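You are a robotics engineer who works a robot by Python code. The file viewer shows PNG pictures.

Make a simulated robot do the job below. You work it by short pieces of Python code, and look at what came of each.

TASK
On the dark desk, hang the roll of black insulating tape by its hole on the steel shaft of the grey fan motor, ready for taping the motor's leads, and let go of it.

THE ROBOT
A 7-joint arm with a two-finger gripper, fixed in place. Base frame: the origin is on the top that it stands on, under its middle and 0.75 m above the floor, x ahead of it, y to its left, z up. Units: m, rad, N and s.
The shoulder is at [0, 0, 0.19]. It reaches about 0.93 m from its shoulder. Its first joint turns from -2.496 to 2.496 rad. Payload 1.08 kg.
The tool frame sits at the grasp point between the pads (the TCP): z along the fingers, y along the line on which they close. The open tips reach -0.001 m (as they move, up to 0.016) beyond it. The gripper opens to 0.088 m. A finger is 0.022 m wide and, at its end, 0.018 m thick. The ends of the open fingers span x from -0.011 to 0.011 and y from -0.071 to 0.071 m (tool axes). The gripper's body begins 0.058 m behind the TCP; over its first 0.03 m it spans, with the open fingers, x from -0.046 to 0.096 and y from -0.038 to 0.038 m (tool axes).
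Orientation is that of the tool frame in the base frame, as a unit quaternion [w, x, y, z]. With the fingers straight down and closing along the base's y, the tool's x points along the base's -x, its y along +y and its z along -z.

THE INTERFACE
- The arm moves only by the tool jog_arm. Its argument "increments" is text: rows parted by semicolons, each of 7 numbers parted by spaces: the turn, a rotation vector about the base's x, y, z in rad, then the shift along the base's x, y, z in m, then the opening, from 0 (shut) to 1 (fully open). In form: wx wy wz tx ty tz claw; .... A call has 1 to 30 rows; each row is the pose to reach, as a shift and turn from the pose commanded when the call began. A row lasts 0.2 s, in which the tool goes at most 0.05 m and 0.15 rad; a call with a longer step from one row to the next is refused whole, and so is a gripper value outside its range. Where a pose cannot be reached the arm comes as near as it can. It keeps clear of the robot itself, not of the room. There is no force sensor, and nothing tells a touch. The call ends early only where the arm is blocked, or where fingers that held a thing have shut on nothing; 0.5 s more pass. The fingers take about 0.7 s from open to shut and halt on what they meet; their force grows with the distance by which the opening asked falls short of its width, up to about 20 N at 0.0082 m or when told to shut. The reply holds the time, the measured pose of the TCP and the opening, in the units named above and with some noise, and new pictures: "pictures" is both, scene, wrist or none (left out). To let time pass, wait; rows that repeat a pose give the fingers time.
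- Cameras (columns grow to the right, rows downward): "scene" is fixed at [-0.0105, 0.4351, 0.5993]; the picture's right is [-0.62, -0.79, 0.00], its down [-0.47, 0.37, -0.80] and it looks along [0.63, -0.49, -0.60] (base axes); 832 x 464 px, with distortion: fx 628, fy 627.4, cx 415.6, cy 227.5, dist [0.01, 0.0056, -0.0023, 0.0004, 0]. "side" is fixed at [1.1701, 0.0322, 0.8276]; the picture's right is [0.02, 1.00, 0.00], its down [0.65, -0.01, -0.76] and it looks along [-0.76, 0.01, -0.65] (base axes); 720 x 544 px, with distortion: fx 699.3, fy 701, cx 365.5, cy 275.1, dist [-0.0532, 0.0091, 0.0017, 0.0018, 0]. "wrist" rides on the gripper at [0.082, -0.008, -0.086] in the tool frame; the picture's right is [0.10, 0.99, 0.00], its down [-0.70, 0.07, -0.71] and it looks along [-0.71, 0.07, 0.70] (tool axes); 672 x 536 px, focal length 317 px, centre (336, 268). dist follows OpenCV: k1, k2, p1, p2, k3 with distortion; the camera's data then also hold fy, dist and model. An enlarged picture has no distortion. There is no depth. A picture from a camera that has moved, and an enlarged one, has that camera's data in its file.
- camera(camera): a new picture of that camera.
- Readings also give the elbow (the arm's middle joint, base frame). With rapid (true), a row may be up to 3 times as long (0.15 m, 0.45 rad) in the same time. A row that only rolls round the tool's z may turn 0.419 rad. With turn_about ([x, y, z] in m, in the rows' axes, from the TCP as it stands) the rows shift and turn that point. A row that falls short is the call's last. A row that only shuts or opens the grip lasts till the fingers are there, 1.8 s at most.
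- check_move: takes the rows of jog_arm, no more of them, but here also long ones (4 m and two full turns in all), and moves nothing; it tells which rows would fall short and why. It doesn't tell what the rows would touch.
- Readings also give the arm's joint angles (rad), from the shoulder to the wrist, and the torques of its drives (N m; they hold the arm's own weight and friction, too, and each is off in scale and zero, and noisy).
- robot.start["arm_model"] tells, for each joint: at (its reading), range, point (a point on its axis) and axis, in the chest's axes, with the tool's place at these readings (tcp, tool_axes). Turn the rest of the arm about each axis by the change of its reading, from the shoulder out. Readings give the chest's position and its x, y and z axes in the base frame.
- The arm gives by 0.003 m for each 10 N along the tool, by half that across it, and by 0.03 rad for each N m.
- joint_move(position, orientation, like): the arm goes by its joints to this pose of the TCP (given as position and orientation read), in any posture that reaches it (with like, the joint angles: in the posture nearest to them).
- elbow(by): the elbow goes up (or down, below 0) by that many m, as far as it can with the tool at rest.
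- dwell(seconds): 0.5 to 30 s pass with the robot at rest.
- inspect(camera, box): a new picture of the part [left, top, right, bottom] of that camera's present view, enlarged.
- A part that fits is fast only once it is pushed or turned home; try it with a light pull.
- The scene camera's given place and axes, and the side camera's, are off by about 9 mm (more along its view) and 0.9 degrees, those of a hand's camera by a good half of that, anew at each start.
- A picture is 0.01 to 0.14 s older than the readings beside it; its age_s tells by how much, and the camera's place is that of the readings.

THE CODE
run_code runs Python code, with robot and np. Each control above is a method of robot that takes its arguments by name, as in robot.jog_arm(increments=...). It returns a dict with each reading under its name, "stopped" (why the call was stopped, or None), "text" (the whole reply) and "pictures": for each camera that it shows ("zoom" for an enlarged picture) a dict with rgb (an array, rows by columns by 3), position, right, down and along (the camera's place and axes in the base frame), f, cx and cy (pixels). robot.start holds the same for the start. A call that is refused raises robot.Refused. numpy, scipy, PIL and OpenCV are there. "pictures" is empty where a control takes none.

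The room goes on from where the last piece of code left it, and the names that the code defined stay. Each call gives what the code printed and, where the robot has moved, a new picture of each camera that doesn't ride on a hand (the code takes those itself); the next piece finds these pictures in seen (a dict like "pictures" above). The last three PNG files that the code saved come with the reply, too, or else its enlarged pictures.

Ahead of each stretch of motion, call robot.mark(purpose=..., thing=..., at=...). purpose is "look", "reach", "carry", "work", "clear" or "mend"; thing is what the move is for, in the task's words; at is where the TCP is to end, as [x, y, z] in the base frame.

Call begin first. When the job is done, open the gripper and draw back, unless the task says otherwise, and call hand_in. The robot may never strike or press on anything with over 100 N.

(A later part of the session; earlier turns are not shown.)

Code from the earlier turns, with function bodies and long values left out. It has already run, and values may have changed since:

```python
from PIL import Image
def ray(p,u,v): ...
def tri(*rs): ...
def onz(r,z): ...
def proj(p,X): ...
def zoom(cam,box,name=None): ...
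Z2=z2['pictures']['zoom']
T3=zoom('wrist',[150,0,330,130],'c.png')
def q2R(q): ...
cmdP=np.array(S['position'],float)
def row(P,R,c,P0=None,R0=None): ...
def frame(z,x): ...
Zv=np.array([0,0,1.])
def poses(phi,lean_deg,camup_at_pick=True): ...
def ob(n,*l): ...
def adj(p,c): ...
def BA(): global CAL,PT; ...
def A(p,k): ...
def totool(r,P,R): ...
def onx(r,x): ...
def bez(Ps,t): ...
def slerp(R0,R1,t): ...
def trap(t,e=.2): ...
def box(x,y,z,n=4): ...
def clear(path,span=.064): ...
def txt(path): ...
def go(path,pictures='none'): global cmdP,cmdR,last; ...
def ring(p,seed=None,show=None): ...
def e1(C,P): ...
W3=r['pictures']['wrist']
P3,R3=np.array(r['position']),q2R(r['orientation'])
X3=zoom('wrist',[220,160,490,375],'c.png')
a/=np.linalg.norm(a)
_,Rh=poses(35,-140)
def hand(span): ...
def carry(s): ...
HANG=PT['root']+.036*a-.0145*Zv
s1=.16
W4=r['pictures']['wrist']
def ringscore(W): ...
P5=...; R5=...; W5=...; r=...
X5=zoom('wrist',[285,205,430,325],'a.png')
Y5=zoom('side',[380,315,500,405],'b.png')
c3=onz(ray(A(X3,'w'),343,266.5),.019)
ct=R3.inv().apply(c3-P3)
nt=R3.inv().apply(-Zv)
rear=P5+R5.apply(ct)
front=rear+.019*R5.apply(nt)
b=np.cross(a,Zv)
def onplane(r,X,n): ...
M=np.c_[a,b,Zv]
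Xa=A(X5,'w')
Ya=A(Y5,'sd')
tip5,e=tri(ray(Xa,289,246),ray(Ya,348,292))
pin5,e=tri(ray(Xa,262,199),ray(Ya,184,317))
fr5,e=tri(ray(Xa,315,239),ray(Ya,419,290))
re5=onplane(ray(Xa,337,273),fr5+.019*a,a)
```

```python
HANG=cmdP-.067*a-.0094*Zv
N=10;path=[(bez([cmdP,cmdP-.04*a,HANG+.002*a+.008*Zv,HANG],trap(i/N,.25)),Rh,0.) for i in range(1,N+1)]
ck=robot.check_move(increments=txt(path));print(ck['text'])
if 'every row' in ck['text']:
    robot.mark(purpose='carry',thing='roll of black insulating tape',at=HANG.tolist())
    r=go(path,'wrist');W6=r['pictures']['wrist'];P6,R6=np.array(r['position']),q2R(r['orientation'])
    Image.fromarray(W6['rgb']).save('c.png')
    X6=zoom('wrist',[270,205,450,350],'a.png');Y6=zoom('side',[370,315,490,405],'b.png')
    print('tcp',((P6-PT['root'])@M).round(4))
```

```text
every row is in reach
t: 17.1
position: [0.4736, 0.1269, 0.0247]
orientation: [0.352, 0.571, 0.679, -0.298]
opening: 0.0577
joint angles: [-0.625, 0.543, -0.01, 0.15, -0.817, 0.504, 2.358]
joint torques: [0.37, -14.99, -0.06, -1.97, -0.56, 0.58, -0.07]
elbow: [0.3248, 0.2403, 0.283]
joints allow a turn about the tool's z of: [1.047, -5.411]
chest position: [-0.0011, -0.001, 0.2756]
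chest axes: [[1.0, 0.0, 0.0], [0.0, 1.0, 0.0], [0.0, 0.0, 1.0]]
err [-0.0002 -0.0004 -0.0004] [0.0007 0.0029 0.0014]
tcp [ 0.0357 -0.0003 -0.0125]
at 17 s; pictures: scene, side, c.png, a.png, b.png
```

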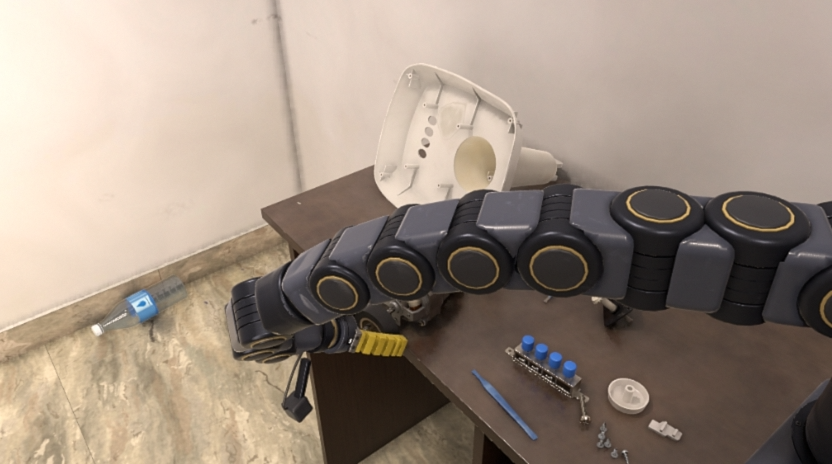

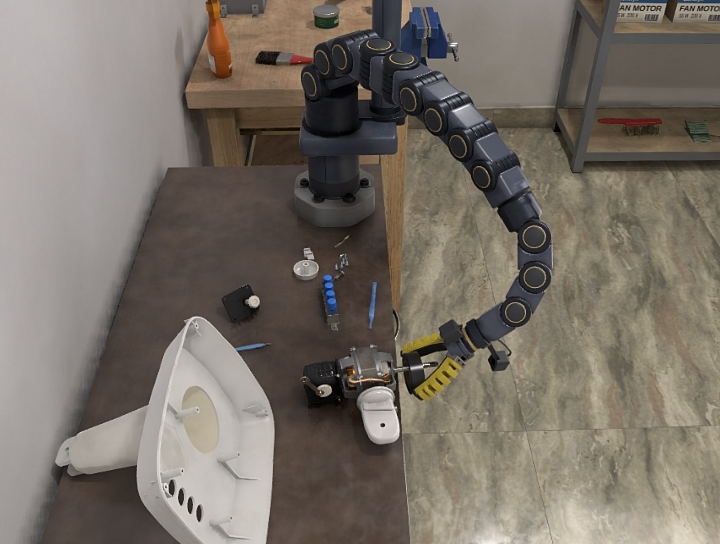

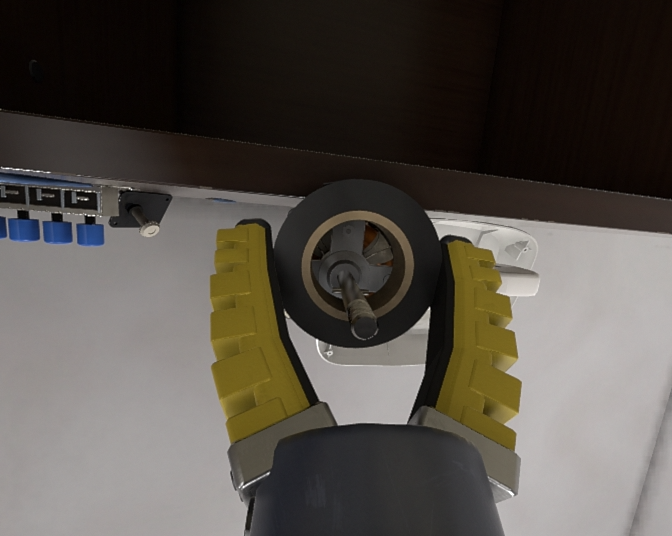

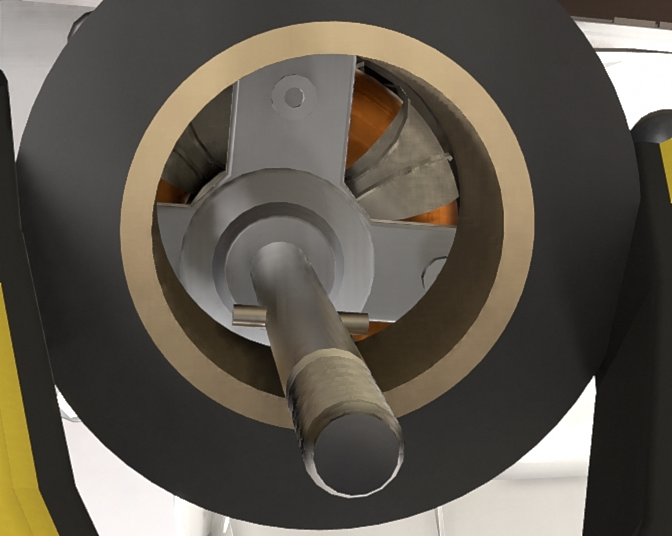

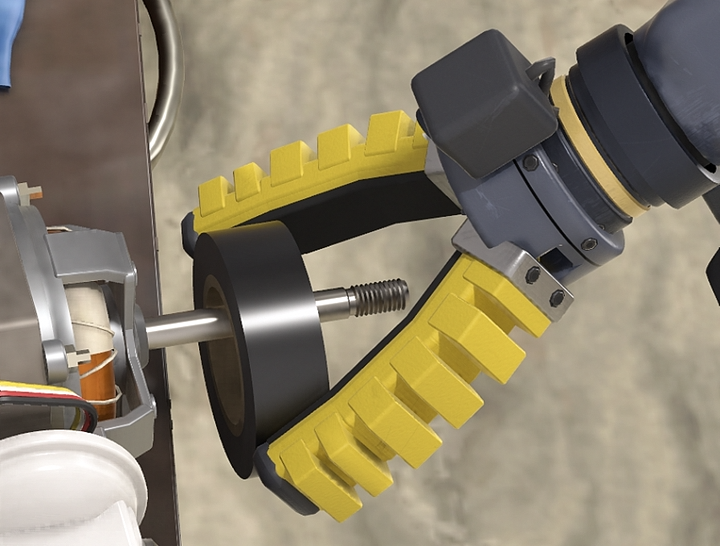

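```python
zh=Rh.apply([0,0,1]);END=cmdP-.09*zh+.025*Zv
N=7;path=[(cmdP,Rh,.70),(cmdP,Rh,.80),(cmdP,Rh,.90)]+[(bez([cmdP,cmdP-.05*zh,END],trap(i/N,.3)),Rh,1.) for i in range(1,N+1)]
ck=robot.check_move(increments=txt(path));print(ck['text'])
if 'every row' in ck['text']:
    robot.mark(purpose='clear',thing='roll of black insulating tape',at=END.tolist())
    r=go([(cmdP,Rh,.85)])
    if r['opening']>.068:
        r=go(path[3:],'wrist');W7=r['pictures']['wrist']
        Image.fromarray(W7['rgb']).save('c.png')
        Y7=zoom('side',[370,315,490,405],'b.png');Z7=zoom('scene',[330,250,470,360],'a.png')
```

```text
every row is in reach
t: 17.7
position: [0.4736, 0.127, 0.0248]
orientation: [0.352, 0.571, 0.679, -0.298]
opening: 0.076
joint angles: [-0.625, 0.543, -0.01, 0.15, -0.817, 0.504, 2.358]
joint torques: [0.43, -13.8, 0.0, -2.01, -0.57, 0.41, -0.06]
elbow: [0.3248, 0.2403, 0.283]
joints allow a turn about the tool's z of: [1.047, -5.411]
chest position: [-0.0011, -0.001, 0.2756]
chest axes: [[1.0, 0.0, 0.0], [0.0, 1.0, 0.0], [0.0, 0.0, 1.0]]
err [-0.0002 -0.0003 -0.0003] [0.0007 0.0029 0.0014]
t: 19.5
position: [0.4625, 0.1989, 0.1015]
orientation: [0.351, 0.571, 0.68, -0.297]
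opening: 0.0881
joint angles: [-0.665, 0.518, -0.07, 0.096, -0.744, 0.606, 2.255]
joint torques: [0.55, -13.6, 0.05, -2.9, -0.69, 0.32, -0.09]
elbow: [0.2968, 0.2759, 0.326]
joints allow a turn about the tool's z of: [1.047, -5.236]
chest position: [-0.0011, -0.001, 0.2756]
chest axes: [[1.0, 0.0, 0.0], [0.0, 1.0, 0.0], [0.0, 0.0, 1.0]]
err [ 0.0011 -0.0011 -0.0003] [0.0037 0.0038 0.0026]
at 20 s; pictures: scene, side, c.png, b.png, a.png
```

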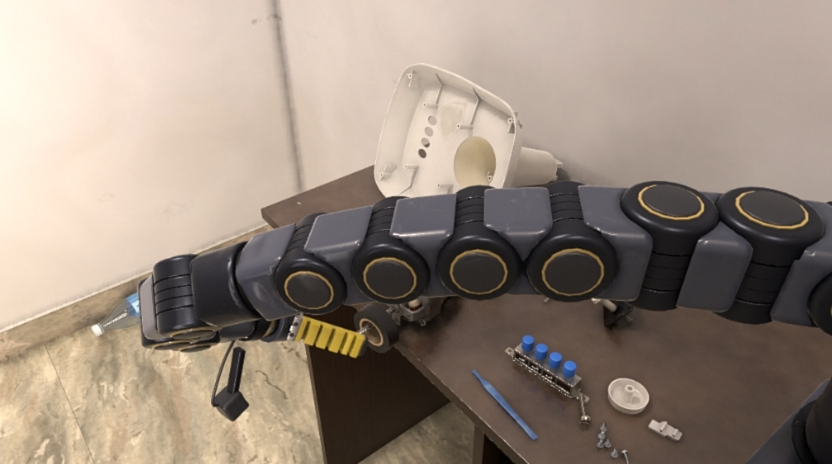

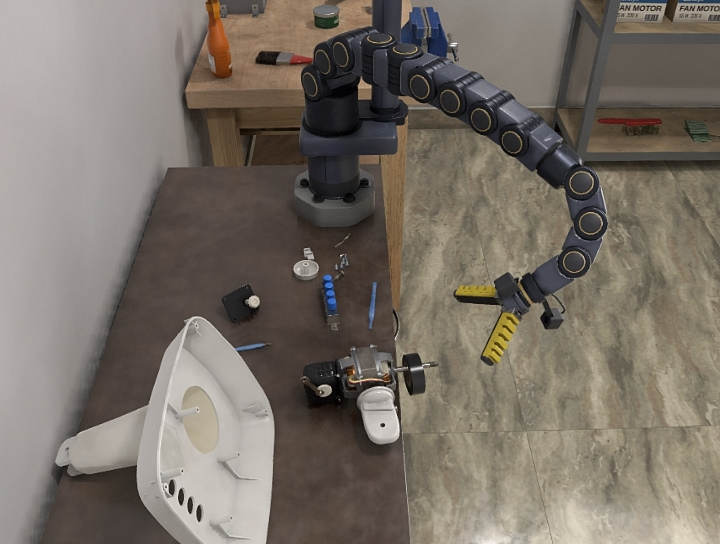

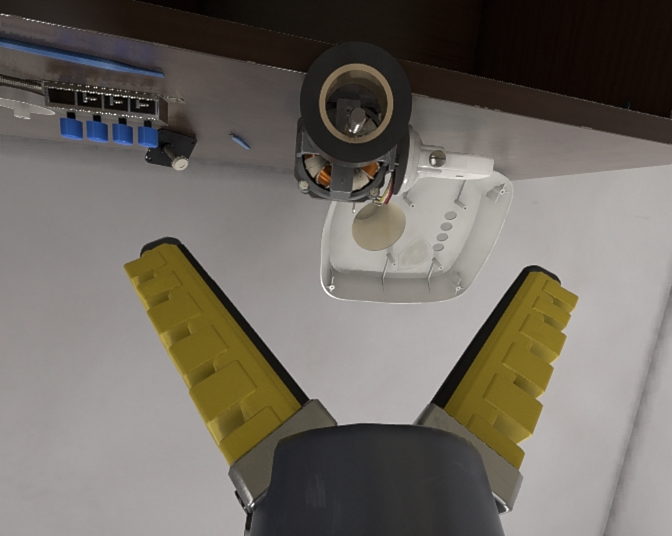

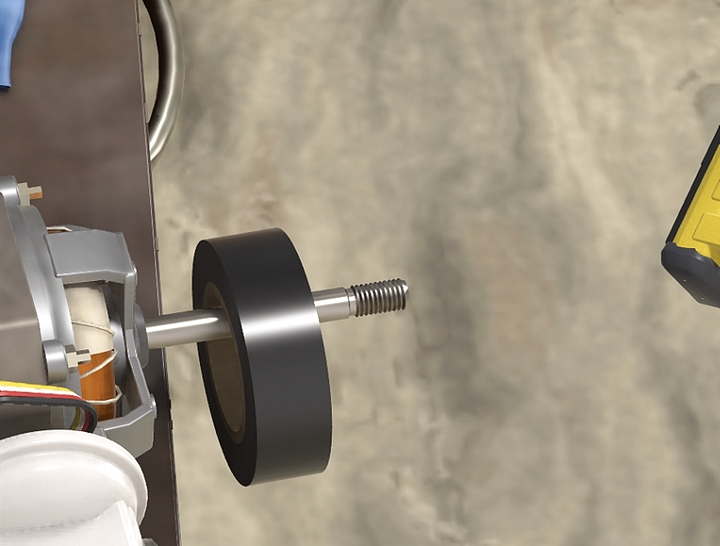

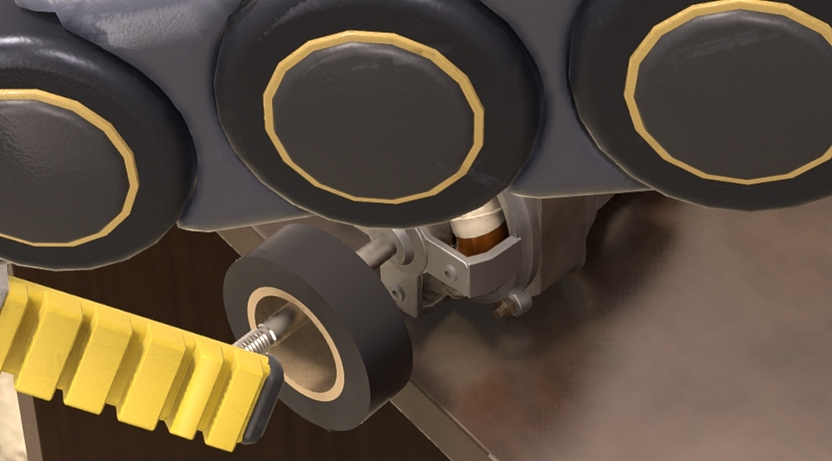

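```python
import time;time.sleep(2)
Y8=zoom('side',[370,315,490,405],'a.png')
def dark(p):
    m=p['rgb'][200:520,185:345].max(2)<70;y,x=np.nonzero(m);return x.mean().round(1),y.mean().round(1),m.sum()
print(dark(Y7),dark(Y8))
```

```text
(np.float64(71.4), np.float64(156.1), np.int64(20154)) (np.float64(71.3), np.float64(156.0), np.int64(20138))
at 20 s; pictures: a.png
```

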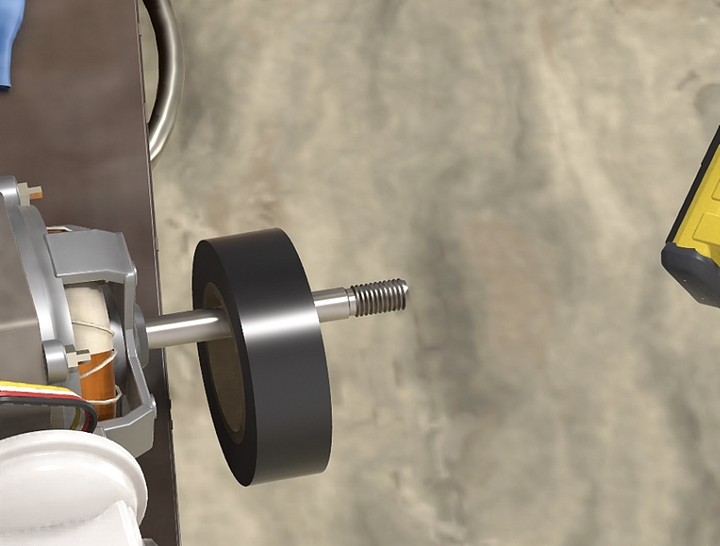

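Request:
hand_in()

```text
Handed in.
```

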